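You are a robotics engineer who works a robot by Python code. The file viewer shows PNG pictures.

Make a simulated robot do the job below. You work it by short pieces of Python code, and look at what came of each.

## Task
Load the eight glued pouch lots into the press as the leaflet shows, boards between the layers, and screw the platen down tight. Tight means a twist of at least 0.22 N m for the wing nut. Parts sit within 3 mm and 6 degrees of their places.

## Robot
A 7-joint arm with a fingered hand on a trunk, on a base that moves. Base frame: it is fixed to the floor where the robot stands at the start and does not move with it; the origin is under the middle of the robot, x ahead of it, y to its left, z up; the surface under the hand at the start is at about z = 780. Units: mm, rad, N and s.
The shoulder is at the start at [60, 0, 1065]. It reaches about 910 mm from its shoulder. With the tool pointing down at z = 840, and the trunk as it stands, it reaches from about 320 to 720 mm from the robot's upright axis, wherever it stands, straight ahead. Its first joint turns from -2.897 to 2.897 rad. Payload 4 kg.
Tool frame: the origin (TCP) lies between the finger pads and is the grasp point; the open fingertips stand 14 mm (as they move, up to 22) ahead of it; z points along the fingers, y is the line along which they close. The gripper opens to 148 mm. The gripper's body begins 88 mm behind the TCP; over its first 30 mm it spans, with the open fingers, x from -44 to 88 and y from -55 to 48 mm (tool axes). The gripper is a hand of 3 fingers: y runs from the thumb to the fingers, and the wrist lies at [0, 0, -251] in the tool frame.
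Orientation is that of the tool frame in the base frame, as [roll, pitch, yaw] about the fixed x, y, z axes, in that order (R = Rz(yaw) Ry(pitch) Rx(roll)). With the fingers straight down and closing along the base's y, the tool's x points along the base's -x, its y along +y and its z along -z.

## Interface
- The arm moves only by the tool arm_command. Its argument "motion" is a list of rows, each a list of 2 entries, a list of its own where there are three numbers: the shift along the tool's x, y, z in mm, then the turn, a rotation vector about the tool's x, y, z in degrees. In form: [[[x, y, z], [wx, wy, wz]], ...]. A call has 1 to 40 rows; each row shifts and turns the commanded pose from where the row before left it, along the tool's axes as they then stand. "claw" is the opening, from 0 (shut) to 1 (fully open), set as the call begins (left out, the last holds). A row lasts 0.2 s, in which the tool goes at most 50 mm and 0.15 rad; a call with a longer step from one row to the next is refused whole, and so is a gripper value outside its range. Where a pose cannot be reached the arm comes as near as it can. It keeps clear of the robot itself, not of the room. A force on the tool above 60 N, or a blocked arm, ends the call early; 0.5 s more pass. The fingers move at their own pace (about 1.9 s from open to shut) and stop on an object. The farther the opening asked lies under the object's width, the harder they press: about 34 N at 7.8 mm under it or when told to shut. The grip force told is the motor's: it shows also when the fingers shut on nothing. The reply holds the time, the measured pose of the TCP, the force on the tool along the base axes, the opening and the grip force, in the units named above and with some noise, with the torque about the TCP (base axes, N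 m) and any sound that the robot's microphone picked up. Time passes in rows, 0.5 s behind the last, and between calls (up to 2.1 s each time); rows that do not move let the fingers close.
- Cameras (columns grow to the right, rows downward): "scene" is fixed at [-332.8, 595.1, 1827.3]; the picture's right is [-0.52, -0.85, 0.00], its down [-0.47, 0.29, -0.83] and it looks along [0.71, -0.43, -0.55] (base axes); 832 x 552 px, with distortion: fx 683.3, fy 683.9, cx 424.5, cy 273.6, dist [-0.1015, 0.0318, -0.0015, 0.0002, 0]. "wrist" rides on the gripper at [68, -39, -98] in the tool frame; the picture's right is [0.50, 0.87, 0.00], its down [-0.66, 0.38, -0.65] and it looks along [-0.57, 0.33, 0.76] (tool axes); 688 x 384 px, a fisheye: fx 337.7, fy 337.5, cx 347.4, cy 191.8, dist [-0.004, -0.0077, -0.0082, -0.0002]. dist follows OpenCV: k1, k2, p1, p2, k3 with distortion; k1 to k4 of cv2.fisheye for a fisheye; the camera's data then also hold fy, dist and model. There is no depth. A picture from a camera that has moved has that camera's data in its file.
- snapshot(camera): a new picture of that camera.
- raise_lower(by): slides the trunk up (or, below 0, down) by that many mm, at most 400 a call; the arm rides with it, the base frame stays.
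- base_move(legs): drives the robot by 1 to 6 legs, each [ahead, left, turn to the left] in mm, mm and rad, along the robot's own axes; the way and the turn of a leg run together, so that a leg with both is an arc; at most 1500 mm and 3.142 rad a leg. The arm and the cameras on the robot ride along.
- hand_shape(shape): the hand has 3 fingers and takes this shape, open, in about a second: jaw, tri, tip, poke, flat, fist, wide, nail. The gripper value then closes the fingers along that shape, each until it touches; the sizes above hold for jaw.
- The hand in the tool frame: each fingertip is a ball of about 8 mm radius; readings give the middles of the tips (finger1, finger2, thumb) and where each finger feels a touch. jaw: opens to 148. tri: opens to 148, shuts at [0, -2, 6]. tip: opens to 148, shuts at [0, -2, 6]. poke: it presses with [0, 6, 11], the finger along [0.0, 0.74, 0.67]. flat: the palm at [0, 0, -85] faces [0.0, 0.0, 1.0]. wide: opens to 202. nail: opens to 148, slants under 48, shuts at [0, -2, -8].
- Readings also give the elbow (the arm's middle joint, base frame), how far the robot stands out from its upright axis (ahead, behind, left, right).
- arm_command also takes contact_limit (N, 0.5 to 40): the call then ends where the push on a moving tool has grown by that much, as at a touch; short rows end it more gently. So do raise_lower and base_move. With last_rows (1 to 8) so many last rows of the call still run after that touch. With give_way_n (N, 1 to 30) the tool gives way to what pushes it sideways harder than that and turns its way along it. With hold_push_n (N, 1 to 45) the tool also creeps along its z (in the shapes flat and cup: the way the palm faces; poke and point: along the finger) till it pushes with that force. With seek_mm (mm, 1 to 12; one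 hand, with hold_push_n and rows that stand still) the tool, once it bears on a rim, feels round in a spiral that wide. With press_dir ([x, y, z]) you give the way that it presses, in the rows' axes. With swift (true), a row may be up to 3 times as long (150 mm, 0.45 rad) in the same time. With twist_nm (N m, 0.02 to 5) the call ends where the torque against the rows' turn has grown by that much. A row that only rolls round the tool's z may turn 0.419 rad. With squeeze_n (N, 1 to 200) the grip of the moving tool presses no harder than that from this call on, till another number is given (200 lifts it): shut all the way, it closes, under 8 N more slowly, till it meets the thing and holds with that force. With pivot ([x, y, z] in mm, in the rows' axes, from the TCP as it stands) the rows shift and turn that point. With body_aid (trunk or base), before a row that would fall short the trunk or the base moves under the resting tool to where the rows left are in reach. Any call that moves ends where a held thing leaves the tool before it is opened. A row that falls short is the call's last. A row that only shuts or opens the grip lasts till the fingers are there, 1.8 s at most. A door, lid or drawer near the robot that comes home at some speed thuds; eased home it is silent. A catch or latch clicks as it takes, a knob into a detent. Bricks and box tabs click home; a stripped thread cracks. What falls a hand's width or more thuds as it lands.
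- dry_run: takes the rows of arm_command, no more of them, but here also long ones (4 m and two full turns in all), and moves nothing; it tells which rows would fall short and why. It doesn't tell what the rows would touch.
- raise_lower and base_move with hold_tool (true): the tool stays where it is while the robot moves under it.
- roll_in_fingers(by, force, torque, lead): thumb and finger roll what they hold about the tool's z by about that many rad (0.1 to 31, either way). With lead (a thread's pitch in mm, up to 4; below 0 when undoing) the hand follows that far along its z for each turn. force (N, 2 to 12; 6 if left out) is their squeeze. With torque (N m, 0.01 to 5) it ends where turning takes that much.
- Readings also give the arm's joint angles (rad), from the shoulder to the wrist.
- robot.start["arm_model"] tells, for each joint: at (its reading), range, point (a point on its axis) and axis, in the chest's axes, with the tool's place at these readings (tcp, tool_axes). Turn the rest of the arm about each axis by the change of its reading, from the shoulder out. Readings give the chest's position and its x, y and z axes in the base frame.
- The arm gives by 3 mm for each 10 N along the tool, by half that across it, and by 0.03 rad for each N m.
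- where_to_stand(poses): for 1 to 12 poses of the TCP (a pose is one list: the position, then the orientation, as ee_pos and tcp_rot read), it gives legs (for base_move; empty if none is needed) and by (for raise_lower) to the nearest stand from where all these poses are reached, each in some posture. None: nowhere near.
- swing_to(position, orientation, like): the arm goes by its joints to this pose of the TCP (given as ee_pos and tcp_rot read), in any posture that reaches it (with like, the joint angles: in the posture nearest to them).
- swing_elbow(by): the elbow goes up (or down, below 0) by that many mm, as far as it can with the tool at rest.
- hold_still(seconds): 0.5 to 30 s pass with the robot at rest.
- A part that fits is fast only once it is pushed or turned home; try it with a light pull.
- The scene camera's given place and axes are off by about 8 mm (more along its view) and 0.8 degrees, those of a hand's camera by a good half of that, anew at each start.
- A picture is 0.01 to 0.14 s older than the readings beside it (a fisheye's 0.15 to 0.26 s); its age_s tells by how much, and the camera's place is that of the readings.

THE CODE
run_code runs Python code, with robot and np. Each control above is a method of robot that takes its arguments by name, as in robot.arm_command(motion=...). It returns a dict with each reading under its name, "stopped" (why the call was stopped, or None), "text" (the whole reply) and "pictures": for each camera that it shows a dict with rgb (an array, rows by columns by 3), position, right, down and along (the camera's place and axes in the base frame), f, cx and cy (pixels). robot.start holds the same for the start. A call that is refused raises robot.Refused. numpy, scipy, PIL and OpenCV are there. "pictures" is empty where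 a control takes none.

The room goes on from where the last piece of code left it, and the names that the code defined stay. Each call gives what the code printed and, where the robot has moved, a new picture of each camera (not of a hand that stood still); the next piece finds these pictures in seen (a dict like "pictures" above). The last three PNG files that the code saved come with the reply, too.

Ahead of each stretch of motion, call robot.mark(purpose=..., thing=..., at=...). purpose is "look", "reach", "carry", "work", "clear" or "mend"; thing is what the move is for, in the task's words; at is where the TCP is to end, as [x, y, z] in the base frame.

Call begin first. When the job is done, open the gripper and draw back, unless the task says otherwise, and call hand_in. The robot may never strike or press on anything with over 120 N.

Request:
begin()

```text
The code runs in /workdir/runs/start0.
clock: 0.0
ee_pos: [454.4, -14.8, 1083.8]
tcp_rot: [3.14, -0.001, 3.14]
wrist_force: [0.3, 0.4, 0.1]
wrist_torque: [0.04, 0.02, -0.02]
width: 148.0
gripper_force: 0.2
shape: jaw
fingertips: [[70.6, 40.7, 6.3], [-72.0, 41.2, 5.7], [-0.7, -82.1, 6.2]]
joint angles: [0.091, 0.115, 0.058, 1.754, -0.007, 1.271, -1.602]
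elbow: [135.6, -4.2, 1393.1]
trunk travel left (down, up): [-500.0, 90.0]
robot x, y, heading: [1.5, 1.9, -0.001]
stands out: [537.0, 285.0, 320.0, 261.0]
chest position: [-1.1, -0.7, 1064.7]
chest axes: [[1.0, 0.0, 0.0], [0.0, 1.0, -0.0001], [0.0, 0.0001, 1.0]]
at 0 s; pictures: scene, wrist
```

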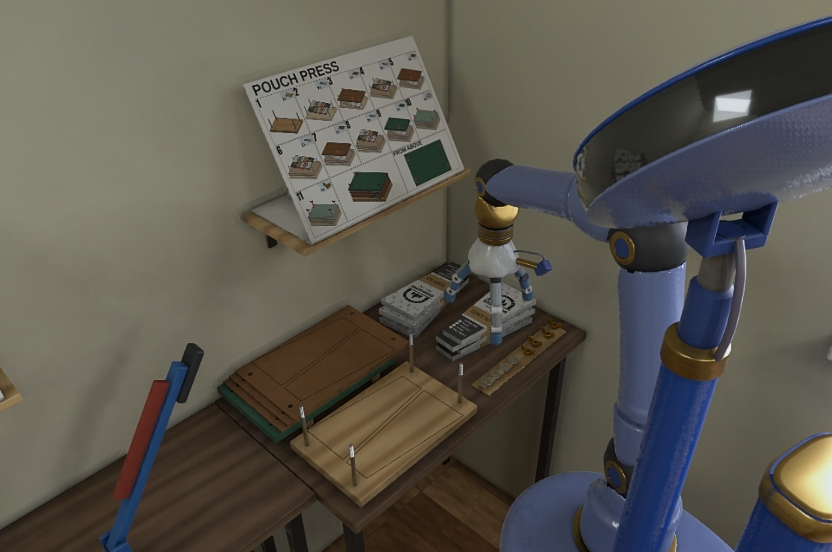

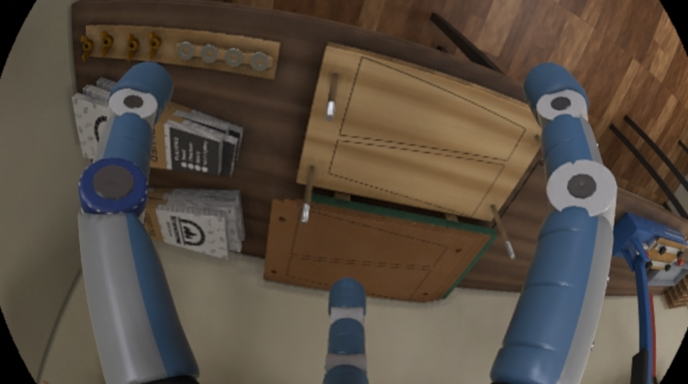

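```python
import numpy as np, cv2, os
from PIL import Image
print(robot.start.keys())
for k,v in robot.start.items():
    if k!='pictures': print(k, v)
for k,p in robot.start['pictures'].items():
    print(k,{a:(b if a!='rgb' else b.shape) for a,b in p.items()})
def crop(p,box,s,name):
    rgb=p['rgb'] if isinstance(p,dict) else p
    im=Image.fromarray(rgb).crop(box); im=im.resize((int(im.width*s),int(im.height*s)),Image.LANCZOS); im.save(name)
S=robot.start['pictures']['scene']
crop(S,(235,25,480,255),5,'leaf.png')
crop(S,(200,250,600,530),3.4,'table.png')
print(os.getcwd(), os.listdir('.'))
```

```text
dict_keys(['stopped', 'text', 'clock', 'ee_pos', 'tcp_rot', 'wrist_force', 'wrist_torque', 'width', 'gripper_force', 'shape', 'fingertips', 'joint angles', 'elbow', 'trunk travel left (down, up)', 'robot x, y, heading', 'stands out', 'chest position', 'chest axes', 'pictures', 'arm_model'])
stopped None
text clock: 0.0
ee_pos: [454.4, -14.8, 1083.8]
tcp_rot: [3.14, -0.001, 3.14]
wrist_force: [0.3, 0.4, 0.1]
wrist_torque: [0.04, 0.02, -0.02]
width: 148.0
gripper_force: 0.2
shape: jaw
fingertips: [[70.6, 40.7, 6.3], [-72.0, 41.2, 5.7], [-0.7, -82.1, 6.2]]
joint angles: [0.091, 0.115, 0.058, 1.754, -0.007, 1.271, -1.602]
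elbow: [135.6, -4.2, 1393.1]
trunk travel left (down, up): [-500.0, 90.0]
robot x, y, heading: [1.5, 1.9, -0.001]
stands out: [537.0, 285.0, 320.0, 261.0]
chest position: [-1.1, -0.7, 1064.7]
chest axes: [[1.0, 0.0, 0.0], [0.0, 1.0, -0.0001], [0.0, 0.0001, 1.0]]
clock 0.0
ee_pos [454.4, -14.8, 1083.8]
tcp_rot [3.14, -0.001, 3.14]
wrist_force [0.3, 0.4, 0.1]
wrist_torque [0.04, 0.02, -0.02]
width 148.0
gripper_force 0.2
shape jaw
fingertips [[70.6, 40.7, 6.3], [-72.0, 41.2, 5.7], [-0.7, -82.1, 6.2]]
joint angles [0.091, 0.115, 0.058, 1.754, -0.007, 1.271, -1.602]
elbow [135.6, -4.2, 1393.1]
trunk travel left (down, up) [-500.0, 90.0]
robot x, y, heading [1.5, 1.9, -0.001]
stands out [537.0, 285.0, 320.0, 261.0]
chest position [-1.1, -0.7, 1064.7]
chest axes [[1.0, 0.0, 0.0], [0.0, 1.0, -0.0001], [0.0, 0.0001, 1.0]]
arm_model {'at': [0.09023, 0.11606, 0.05777, 1.75475, -0.00698, 1.27112, -1.60151], 'range': [[-2.86234, 2.86234], [-1.46608, 2.05949], [-2.56563, 2.56563], [0.03491, 2.56563], [-2.86234, 2.86234], [-2.00713, 2.00713], [-3.00197, 3.00197]], 'point': [[60.0, -0.1, -161.7], [60.0, -0.1, 0.2], [71.6, -1.1, 100.5], [135.0, -4.8, 330.3], [244.6, -8.4, 334.7], [454.6, -14.8, 269.7], [454.6, -14.8, 199.7]], 'axis': [[0.0, 0.0001, -1.0], [0.09, 0.9959, 0.0001], [0.1152, -0.0105, 0.9933], [0.0328, 0.9994, 0.0067], [0.955, -0.0293, -0.2952], [0.0307, 0.9995, 0.0001], [0.0, 0.0001, -1.0]], 'slides': [False, False, False, False, False, False, False], 'tcp': [454.6, -14.8, 19.1], 'tool_axes': [[-1.0, 0.0, 0.0], [0.0, 1.0, 0.0001], [0.0, 0.0001, -1.0]]}
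scene {'position': array([-332.8,  595.1, 1827.3]), 'right': array([-0.5216, -0.8532,  0.    ]), 'down': array([-0.4724,  0.2888, -0.8327]), 'along': array([ 0.7105, -0.4343, -0.5537]), 'f': 683.3, 'cx': 424.5, 'cy': 273.6, 'fy': 683.9, 'dist': array([-0.1015,  0.0318, -0.0015,  0.0002,  0.    ]), 'model': 'radial', 'age_s': 0.029, 'rgb': (552, 832, 3)}
wrist {'position': array([ 387.5,  -53.5, 1181.6]), 'right': array([-0.5005,  0.8657,  0.0009]), 'down': array([0.6551, 0.378 , 0.6542]), 'along': array([ 0.5661,  0.328 , -0.7563]), 'f': 337.7, 'cx': 347.4, 'cy': 191.8, 'fy': 337.5, 'dist': array([-0.004 , -0.0077, -0.0082, -0.0002]), 'model': 'fisheye', 'age_s': 0.193, 'rgb': (384, 688, 3)}
/workdir/runs/start0 ['table.png', 'now.json', '.link', 'leaf.png', '.new', '.mark', '.shown', 'printed.txt', 'pics']
at 0 s; pictures: leaf.png, table.png
```

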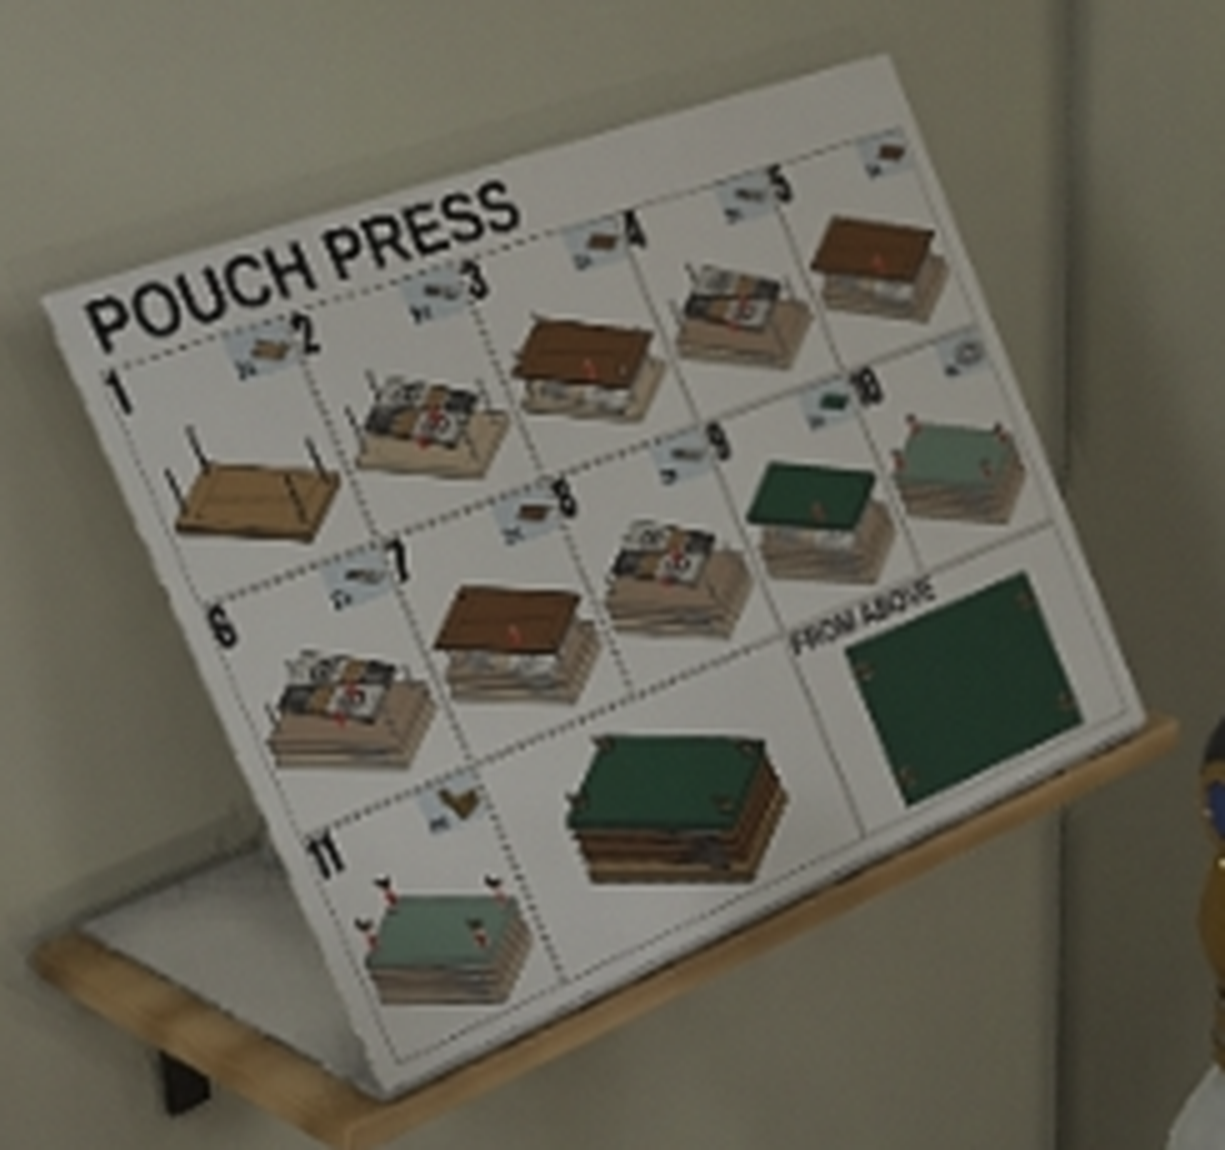

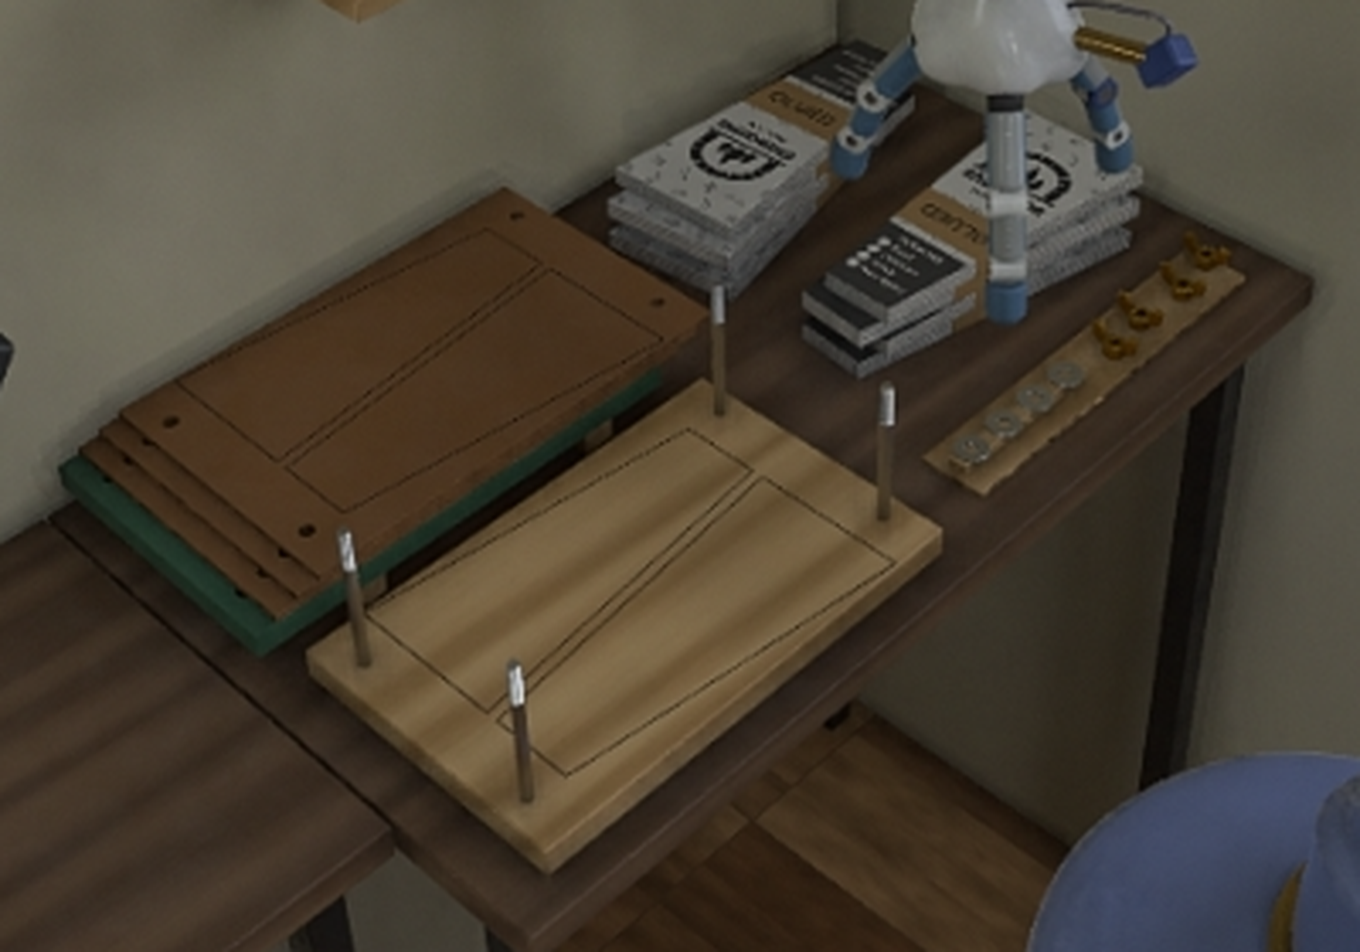

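```python
def snap(cam,n=1):
    ps=[robot.snapshot(camera=cam) for _ in range(n)]
    ps=[p['pictures'][cam] if 'pictures' in p else p for p in ps]
    q=dict(ps[-1]); q['rgb']=np.clip(np.mean([p['rgb'].astype(float) for p in ps],0)+0.5,0,255).astype(np.uint8)
    q['position']=np.mean([p['position'] for p in ps],0)
    for k in('right','down','along'): q[k]=np.mean([p[k] for p in ps],0)
    return q
r=robot.snapshot(camera='scene'); print(r.keys(), r['text'][:300])
S0=snap('scene',12); W0=snap('wrist',12)
def gain(rgb,g=1.6,gam=0.9): return np.clip(255*(rgb/255.*g)**gam,0,255).astype(np.uint8)
crop(gain(S0['rgb']),(235,25,480,255),6,'leaf.png')
crop(gain(W0['rgb']),(60,0,560,310),3,'w.png')
r=robot.snapshot(camera='scene'); print(r['text'][-200:])
```

```text
dict_keys(['stopped', 'text', 'taken', 'pictures']) taken
taken
at 0 s; pictures: leaf.png, w.png
```

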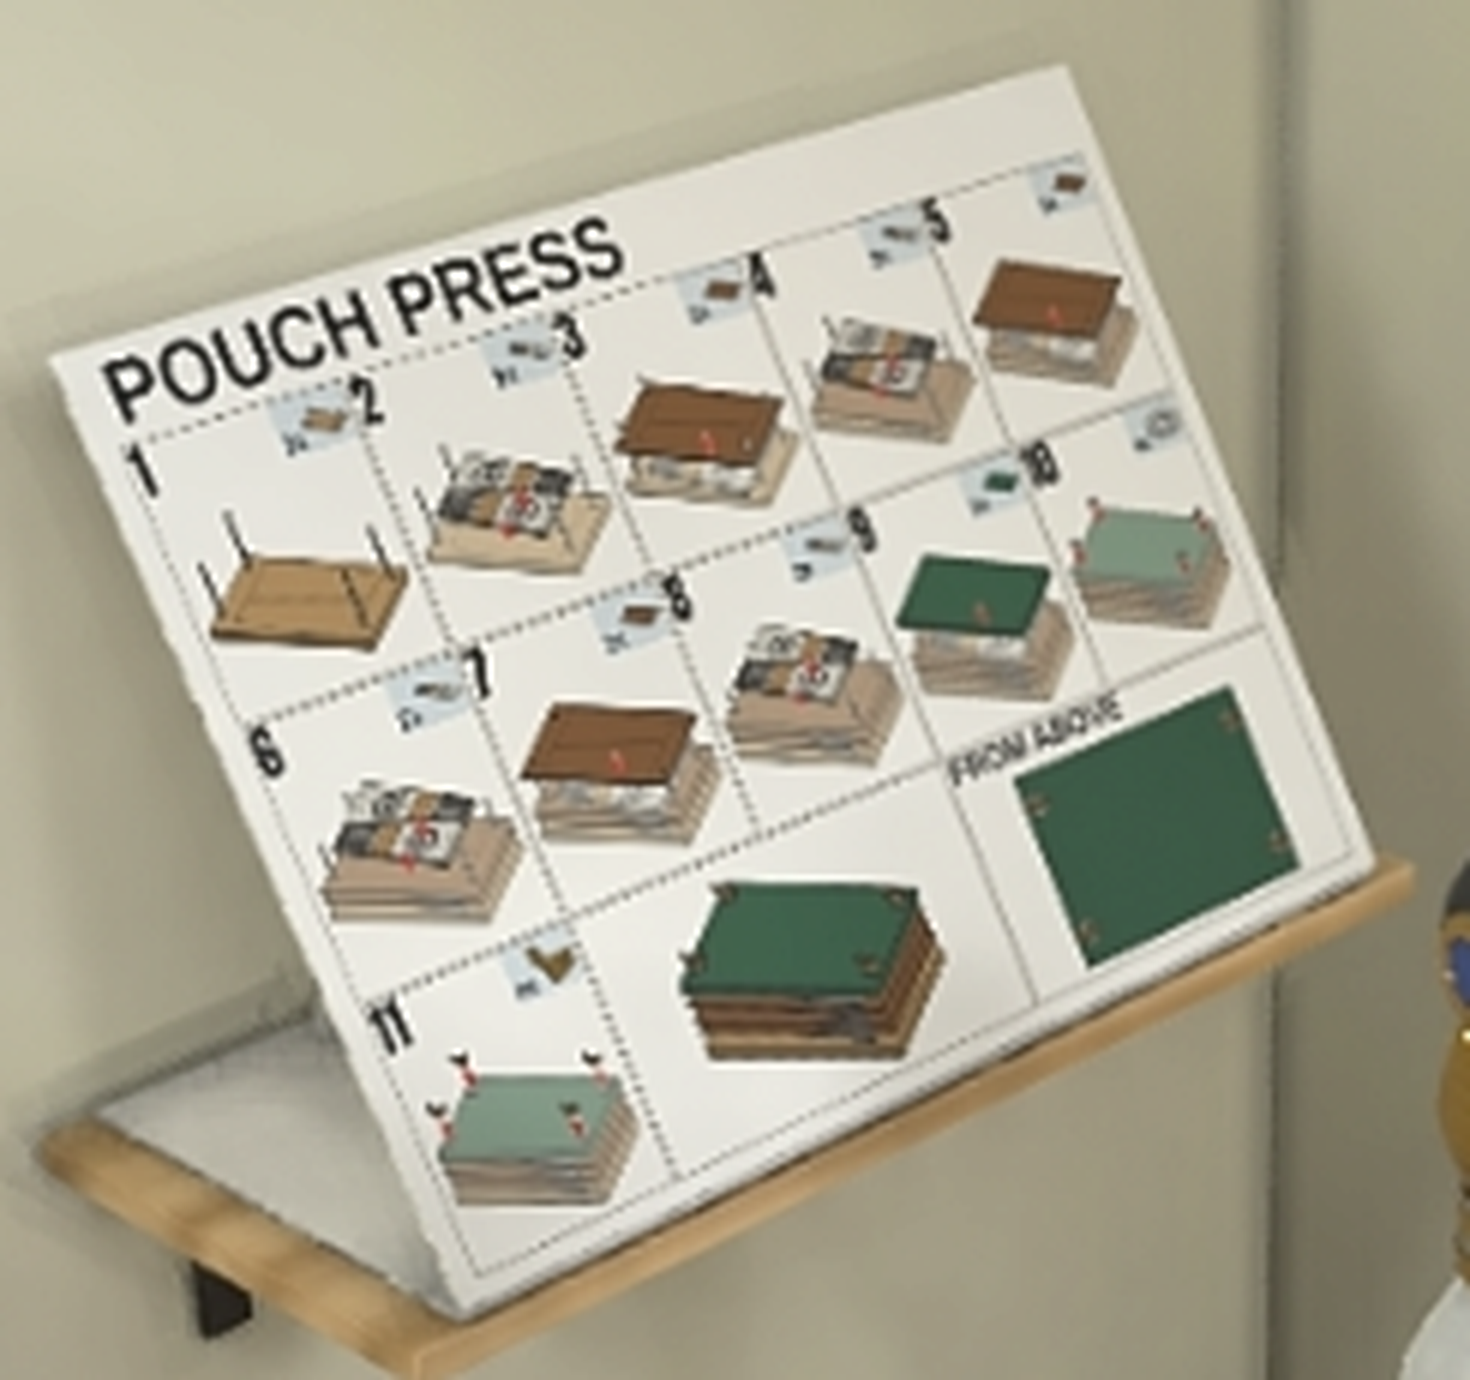

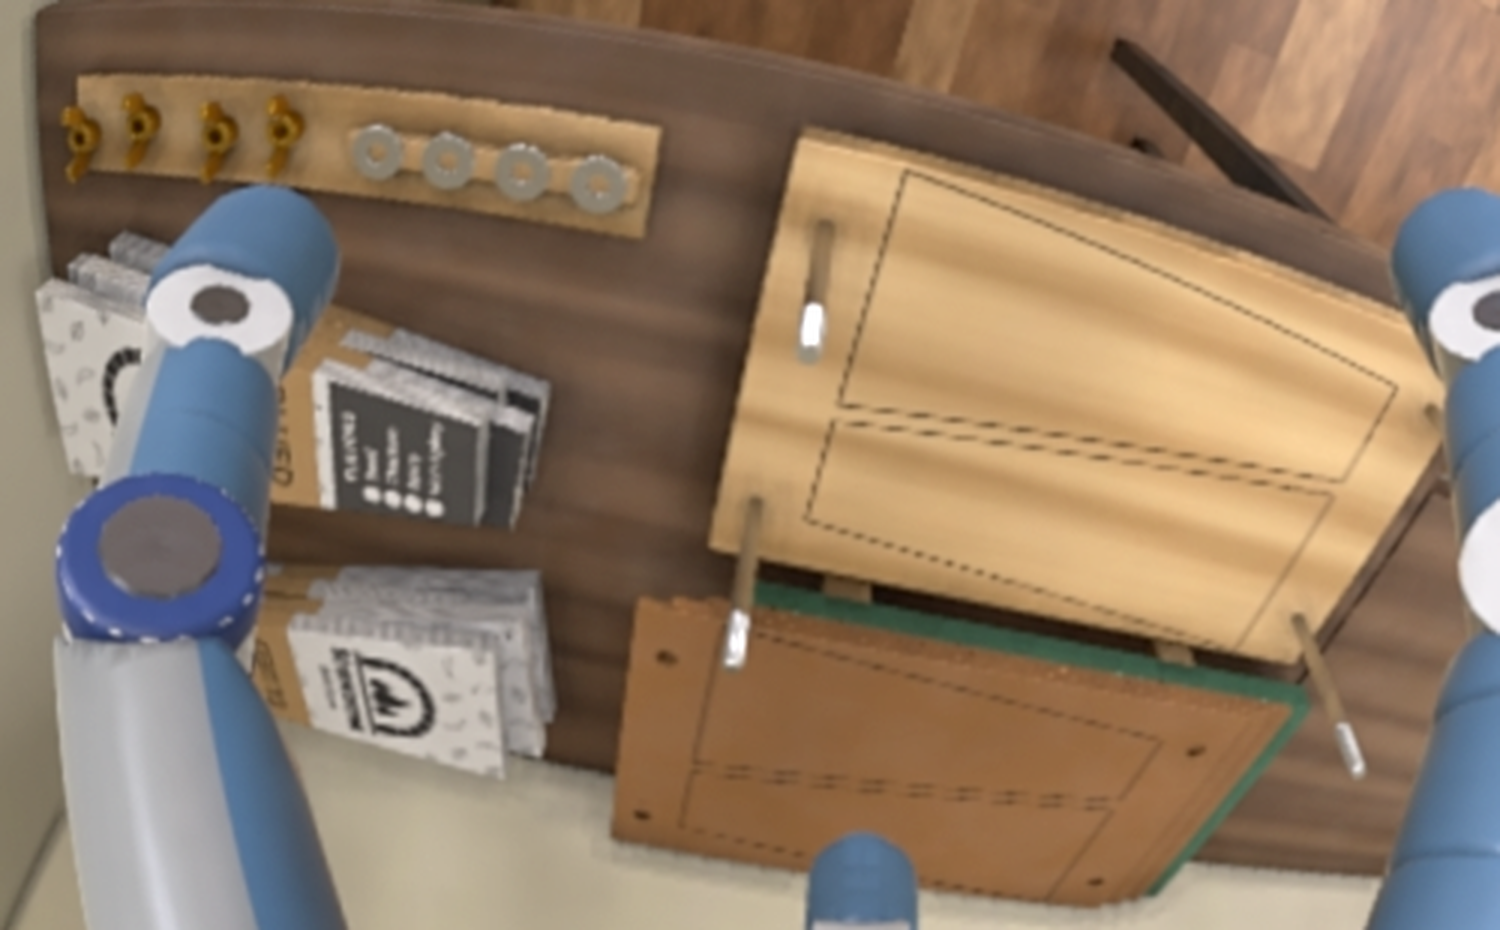

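```python
from scipy.spatial.transform import Rotation as Rot
from scipy.optimize import least_squares
def camR(p):
    R=np.array([p['right'],p['down'],p['along']],float)
    u,s,vt=np.linalg.svd(R); return u@vt
def proj(p,X):
    X=np.asarray(X,float); sh=X.shape[:-1]; X=X.reshape(-1,3)
    c=(X-p['position'])@camR(p).T; d=p['dist']
    if p['model']=='radial':
        x=c[:,0]/c[:,2]; y=c[:,1]/c[:,2]; r2=x*x+y*y
        k=1+d[0]*r2+d[1]*r2**2+d[4]*r2**3
        xd=x*k+2*d[2]*x*y+d[3]*(r2+2*x*x); yd=y*k+d[2]*(r2+2*y*y)+2*d[3]*x*y
    else:
        r=np.hypot(c[:,0],c[:,1])+1e-12; th=np.arctan2(r,c[:,2]); th=np.minimum(th,1.5)
        td=th*(1+d[0]*th**2+d[1]*th**4+d[2]*th**6+d[3]*th**8)
        xd=td*c[:,0]/r; yd=td*c[:,1]/r
    return np.stack([p['f']*xd+p['cx'],p['fy']*yd+p['cy']],-1).reshape(*sh,2)
def ray(p,uv):
    uv=np.asarray(uv,float).reshape(-1,1,2)
    K=np.array([[p['f'],0,p['cx']],[0,p['fy'],p['cy']],[0,0,1]])
    if p['model']=='radial': n=cv2.undistortPoints(uv,K,np.array(p['dist'],float))
    else: n=cv2.fisheye.undistortPoints(uv,K,np.array(p['dist'],float))
    n=n.reshape(-1,2); d=np.c_[n,np.ones(len(n))]@camR(p)
    return d/np.linalg.norm(d,axis=1,keepdims=True)
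def onz(p,uv,z):
    d=ray(p,uv); t=(z-p['position'][2])/d[:,2]; return p['position']+d*t[:,None]
def tri(obs):
    A=np.zeros((3,3)); b=np.zeros(3); L=[]
    for p,uv in obs:
        d=ray(p,uv)[0]; M=np.eye(3)-np.outer(d,d); A+=M; b+=M@p['position']; L.append((M,p['position']))
    X=np.linalg.solve(A,b); return X,[round(float(np.linalg.norm(M@(X-o))),1) for M,o in L]
from PIL import ImageDraw
def ortho(p,z,xr,yr,s=3,name=None,g=1.5,grid=20,marks=None,lines=None):
    # picture: up = +x, left = +y
    xs=np.arange(xr[1],xr[0],-1/s); ys=np.arange(yr[1],yr[0],-1/s)
    Y,X=np.meshgrid(ys,xs); uv=proj(p,np.stack([X,Y,np.full_like(X,z)],-1)).astype(np.float32)
    im=cv2.remap(p['rgb'],uv[...,0],uv[...,1],cv2.INTER_CUBIC); im=gain(im,g)
    if name:
        I=Image.fromarray(im); D=ImageDraw.Draw(I,'RGBA')
        if grid:
            for x in np.arange(np.ceil(xr[0]/grid)*grid,xr[1],grid):
                v=(xr[1]-x)*s; D.line([0,v,I.width,v],fill=(0,255,255,45)); D.text((2,v-11),str(int(x)),fill=(255,255,0,255))
            for y in np.arange(np.ceil(yr[0]/grid)*grid,yr[1],grid):
                u=(yr[1]-y)*s; D.line([u,0,u,I.height],fill=(0,255,255,45)); D.text((u+2,2),str(int(y)),fill=(255,255,0,255))
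        for m in (marks if marks is not None else []):
            u=(yr[1]-m[1])*s; v=(xr[1]-m[0])*s; D.line([u-5,v,u+5,v],fill=(255,0,0,255)); D.line([u,v-5,u,v+5],fill=(255,0,0,255))
        for L in (lines or []):
            D.line([((yr[1]-m[1])*s,(xr[1]-m[0])*s) for m in L],fill=(255,0,0,170))
        I.save(name)
    return im
np.set_printoptions(precision=2,suppress=True,linewidth=160)
def sc(u,v): return (200+u/3.4-0.5,250+v/3.4-0.5)
def wc(u,v): return (60+u/3-0.5,v/3-0.5)
pts={'stud near right foot':(sc(884,517),wc(824,226)),'stud near right top':(sc(888,386),wc(809,354)),
'far right foot':(sc(720,413),wc(755,502)),'far right top':(sc(718,287),wc(734,664)),
'far left foot':(sc(364,663),wc(1299,620)),'far left top':(sc(346,533),wc(1358,771)),
'out nr':(sc(896,563),wc(905,170)),'out nl':(sc(567,776),wc(1398,385)),'out fr':(sc(688,428),wc(805,519)),
'hole nr':(sc(657,302),wc(667,657)),'hole fr':(sc(517,216),wc(642,815)),'hole nl':(sc(306,530),wc(1196,750)),'hole fl':(sc(171,422),wc(1096,881)),
'washer1':(sc(971,446),wc(598,184)),'washer4':(sc(1066,374),wc(378,151)),'nut1':(sc(1117,343),wc(285,127)),'nut4':(sc(1209,252),wc(81,133)),
'lotfar':(sc(727,229),wc(495,627)),'lotfar2':(sc(616,168),wc(503,776)),'lotnear':(sc(826,270),wc(474,524)),'lotnear2':(sc(884,306),wc(480,422)),'tab':(sc(1311,277),wc(40,8))}
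for k,(a,b) in pts.items(): print(k,*tri([(S0,a),(W0,b)]))
ortho(S0,800,(280,760),(-450,330),1.9,'o1.png',grid=50)
ortho(W0,800,(280,760),(-450,330),1.9,'o2.png',grid=50,g=1.3)
```

```text
stud near right foot [508.42  -0.19 828.02] [3.9, 3.9]
stud near right top [508.08  -0.8  932.8 ] [2.5, 2.5]
far right foot [636.69  36.57 829.65] [0.5, 0.5]
far right top [635.75  36.17 931.04] [1.5, 1.5]
far left foot [568.21 314.95 820.16] [1.4, 1.4]
far left top [569.3  313.59 921.93] [1.0, 1.0]
out nr [475.09  14.18 825.14] [4.5, 4.5]
out nl [438.11 252.86 818.49] [2.6, 2.6]
out fr [635.67  60.47 828.3 ] [0.0, 0.0]
hole nr [720.64  33.39 858.09] [2.5, 2.5]
hole fr [854.79  69.9  854.51] [4.4, 4.4]
hole nl [655.86 310.08 847.33] [0.6, 0.6]
hole fl [787.11 347.22 847.33] [1.8, 1.8]
washer1 [532.33 -81.91 827.98] [4.1, 4.1]
washer4 [ 550.21 -167.03  836.22] [6.5, 6.5]
nut1 [ 551.65 -207.3   842.89] [8.2, 8.2]
nut4 [ 585.83 -310.06  848.84] [11.7, 11.7]
lotfar [757.79 -45.16 855.55] [9.1, 9.1]
lotfar2 [861.42 -12.12 858.94] [5.9, 5.9]
lotnear [676.3  -70.38 872.5 ] [2.2, 2.2]
lotnear2 [625.36 -82.13 873.3 ] [1.5, 1.5]
tab [ 566.1  -395.7   798.52] [13.2, 13.2]
at 0 s; pictures: o1.png, o2.png
```

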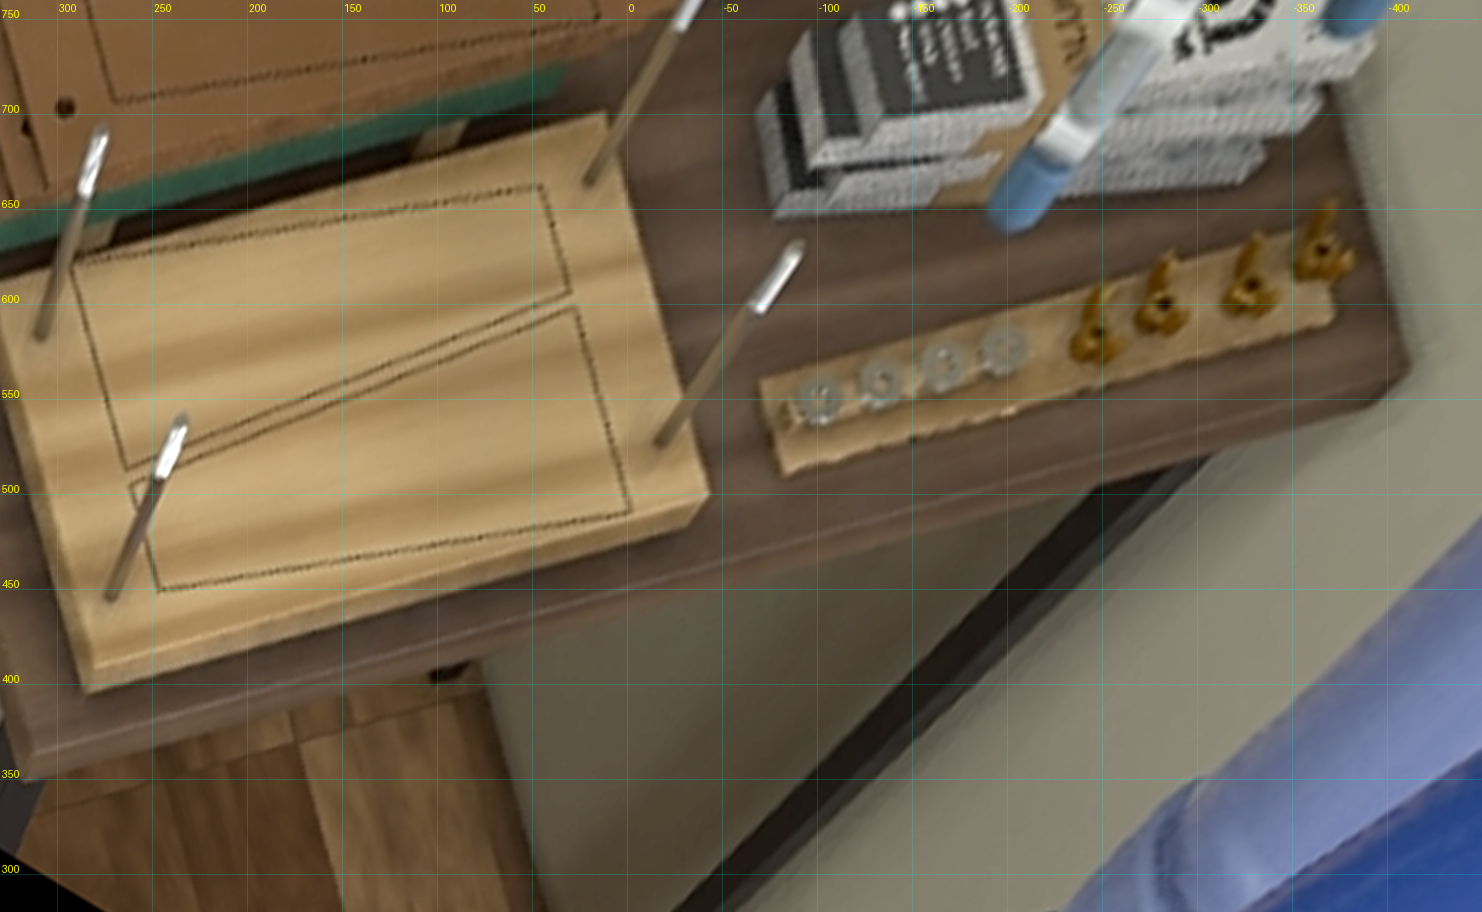

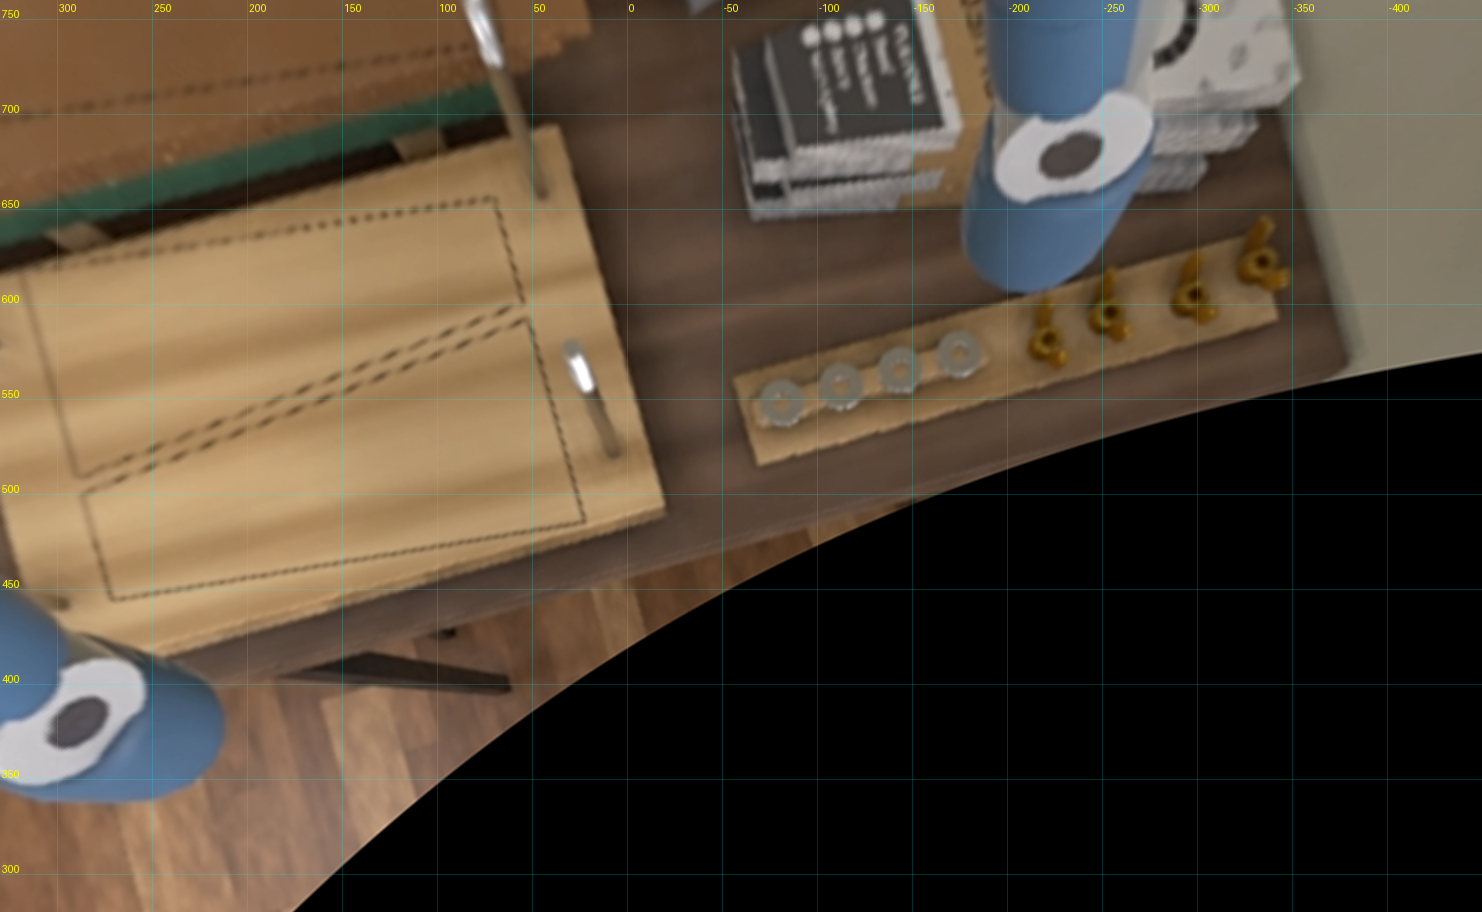

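```python
def Rof(rpy): return Rot.from_euler('xyz',rpy).as_matrix()
st=robot.start
R0=Rof(st['tcp_rot']); P0=np.array(st['ee_pos'])
tips=np.array(st['fingertips'])@R0.T+P0
print(proj(W0,tips), proj(S0,tips))
for p in (W0,robot.start['pictures']['wrist']):
    print((p['position']-P0)@R0, camR(p)@R0)
def over(p,box,s,name,pts=(),circ=(),lines=(),g=1.5):
    I=Image.fromarray(gain(p['rgb'],g)).crop(box); I=I.resize((int(I.width*s),int(I.height*s)),Image.BICUBIC); D=ImageDraw.Draw(I,'RGBA')
    f=lambda X:((proj(p,X)+0.5-np.array(box[:2]))*s)
    for X in pts:
        u,v=f(X); D.line([u-5,v,u+5,v],fill=(255,0,0,255)); D.line([u,v-5,u,v+5],fill=(255,0,0,255))
    for X,r in circ:
        d=np.array(X)-p['position']; d/=np.linalg.norm(d); a=np.cross(d,[0.1,0.2,1]); a/=np.linalg.norm(a); b=np.cross(d,a)
        t=np.linspace(0,2*np.pi,40)[:,None]; D.line([tuple(q) for q in f(np.array(X)+r*(a*np.cos(t)+b*np.sin(t)))],fill=(255,0,0,200))
    for L in lines:
        L=np.array(L,float); Q=np.concatenate([np.linspace(L[i],L[i+1],12) for i in range(len(L)-1)]); D.line([tuple(q) for q in f(Q)],fill=(255,0,0,170))
    I.save(name)
over(W0,(0,0,688,384),2.2,'a.png',circ=[(t,8) for t in tips],g=1.2)
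over(S0,(400,180,600,380),6,'b.png',circ=[(t,8) for t in tips])
crop(gain(S0['rgb'],2),(205,295,425,455),7,'c.png')
```

```text
[[542.97  80.08]
 [346.4  287.66]
 [150.07  80.43]] [[489.54 344.26]
 [444.44 302.44]
 [520.48 301.61]]
[ 66.94 -38.65 -97.79] [[ 0.5   0.86  0.  ]
 [-0.65  0.38 -0.65]
 [-0.57  0.33  0.76]]
[ 66.94 -38.65 -97.79] [[ 0.5   0.86  0.  ]
 [-0.65  0.38 -0.65]
 [-0.57  0.33  0.76]]
at 0 s; pictures: a.png, b.png, c.png
```

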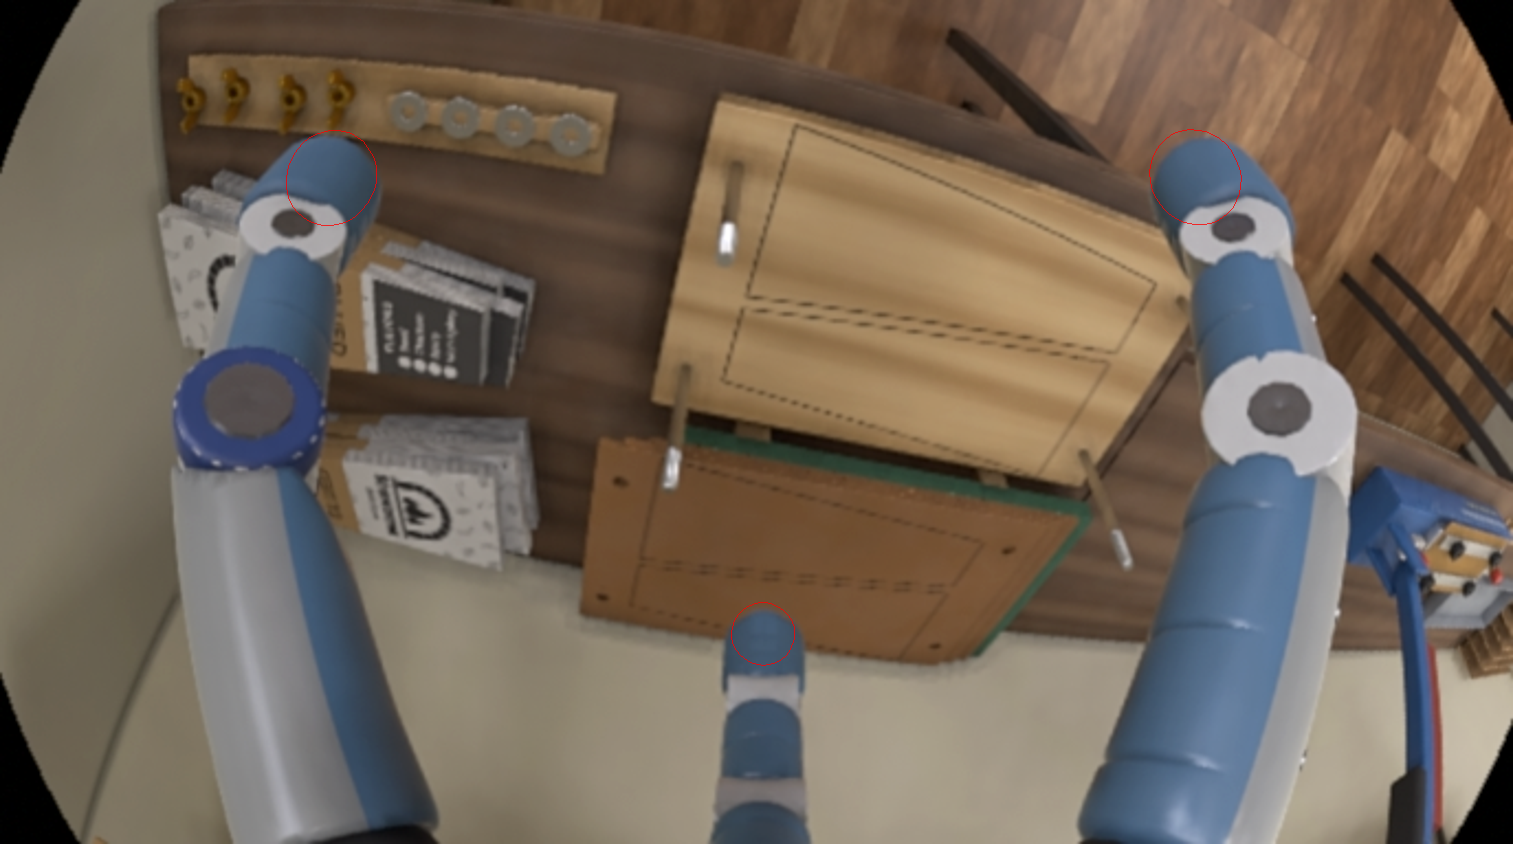

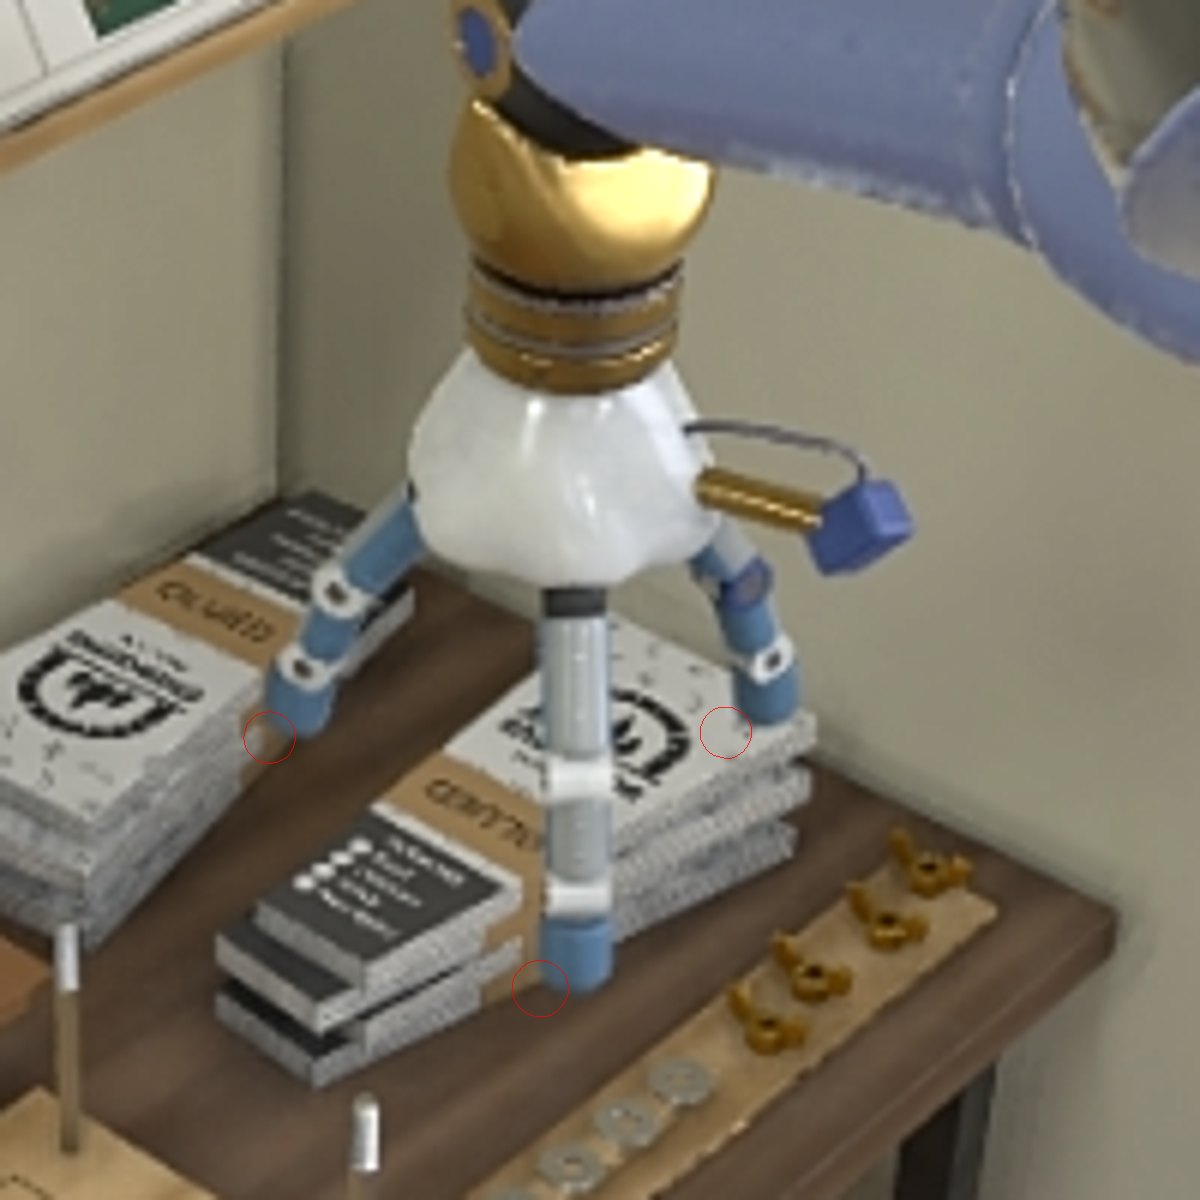

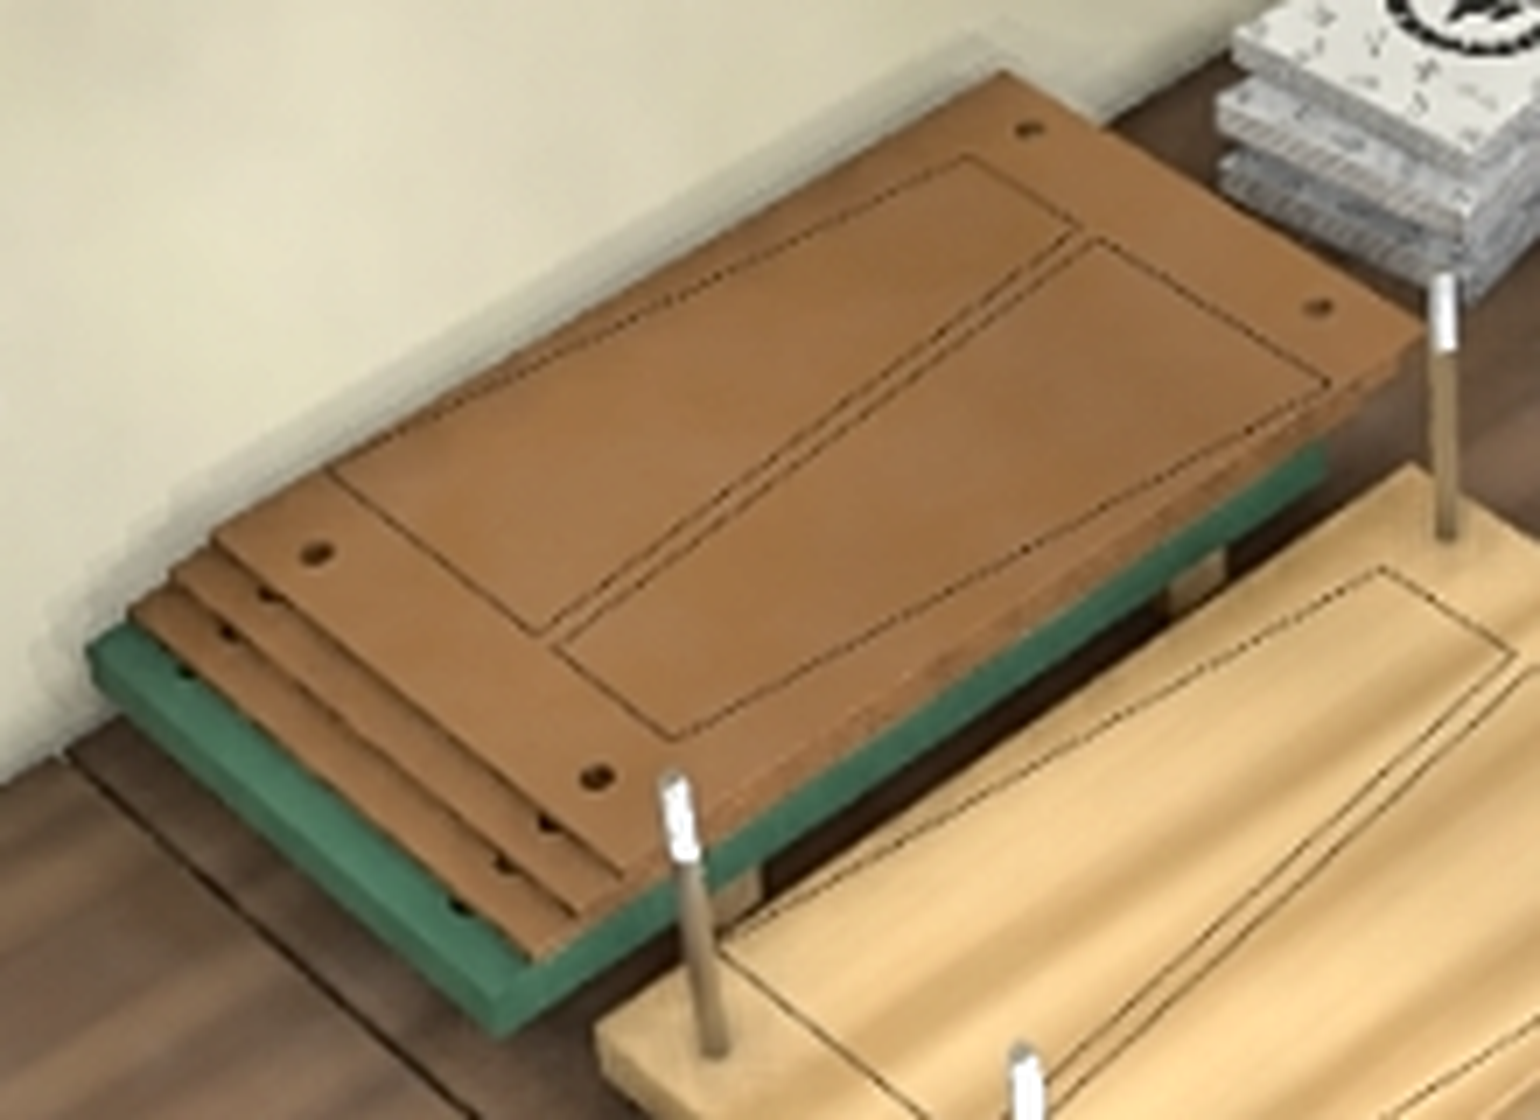

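```python
def zoom(p,box,s,name,g=1.6,step=10,pts=()):
    I=Image.fromarray(gain(p['rgb'],g)).crop(box); I=I.resize((int(I.width*s),int(I.height*s)),Image.BICUBIC); D=ImageDraw.Draw(I,'RGBA')
    for u in range((box[0]//step+1)*step,box[2],step):
        x=(u+0.5-box[0])*s; D.line([x,0,x,6],fill=(255,255,0,255)); D.text((x-8,8),str(u),fill=(255,255,0,255))
    for v in range((box[1]//step+1)*step,box[3],step):
        y=(v+0.5-box[1])*s; D.line([0,y,6,y],fill=(255,255,0,255)); D.text((8,y-5),str(v),fill=(255,255,0,255))
    for q in pts:
        u,v=(np.array(q)+0.5-box[:2])*s; D.line([u-5,v,u+5,v],fill=(255,0,0,255)); D.line([u,v-5,u,v+5],fill=(255,0,0,255))
    I.save(name)
zoom(S0,(280,325,490,535),7,'a.png')
zoom(S0,(365,250,595,405),7,'b.png',g=1.9)
zoom(W0,(255,30,555,310),5,'c.png',g=1.25)
```

```text
at 0 s; pictures: a.png, b.png, c.png
```

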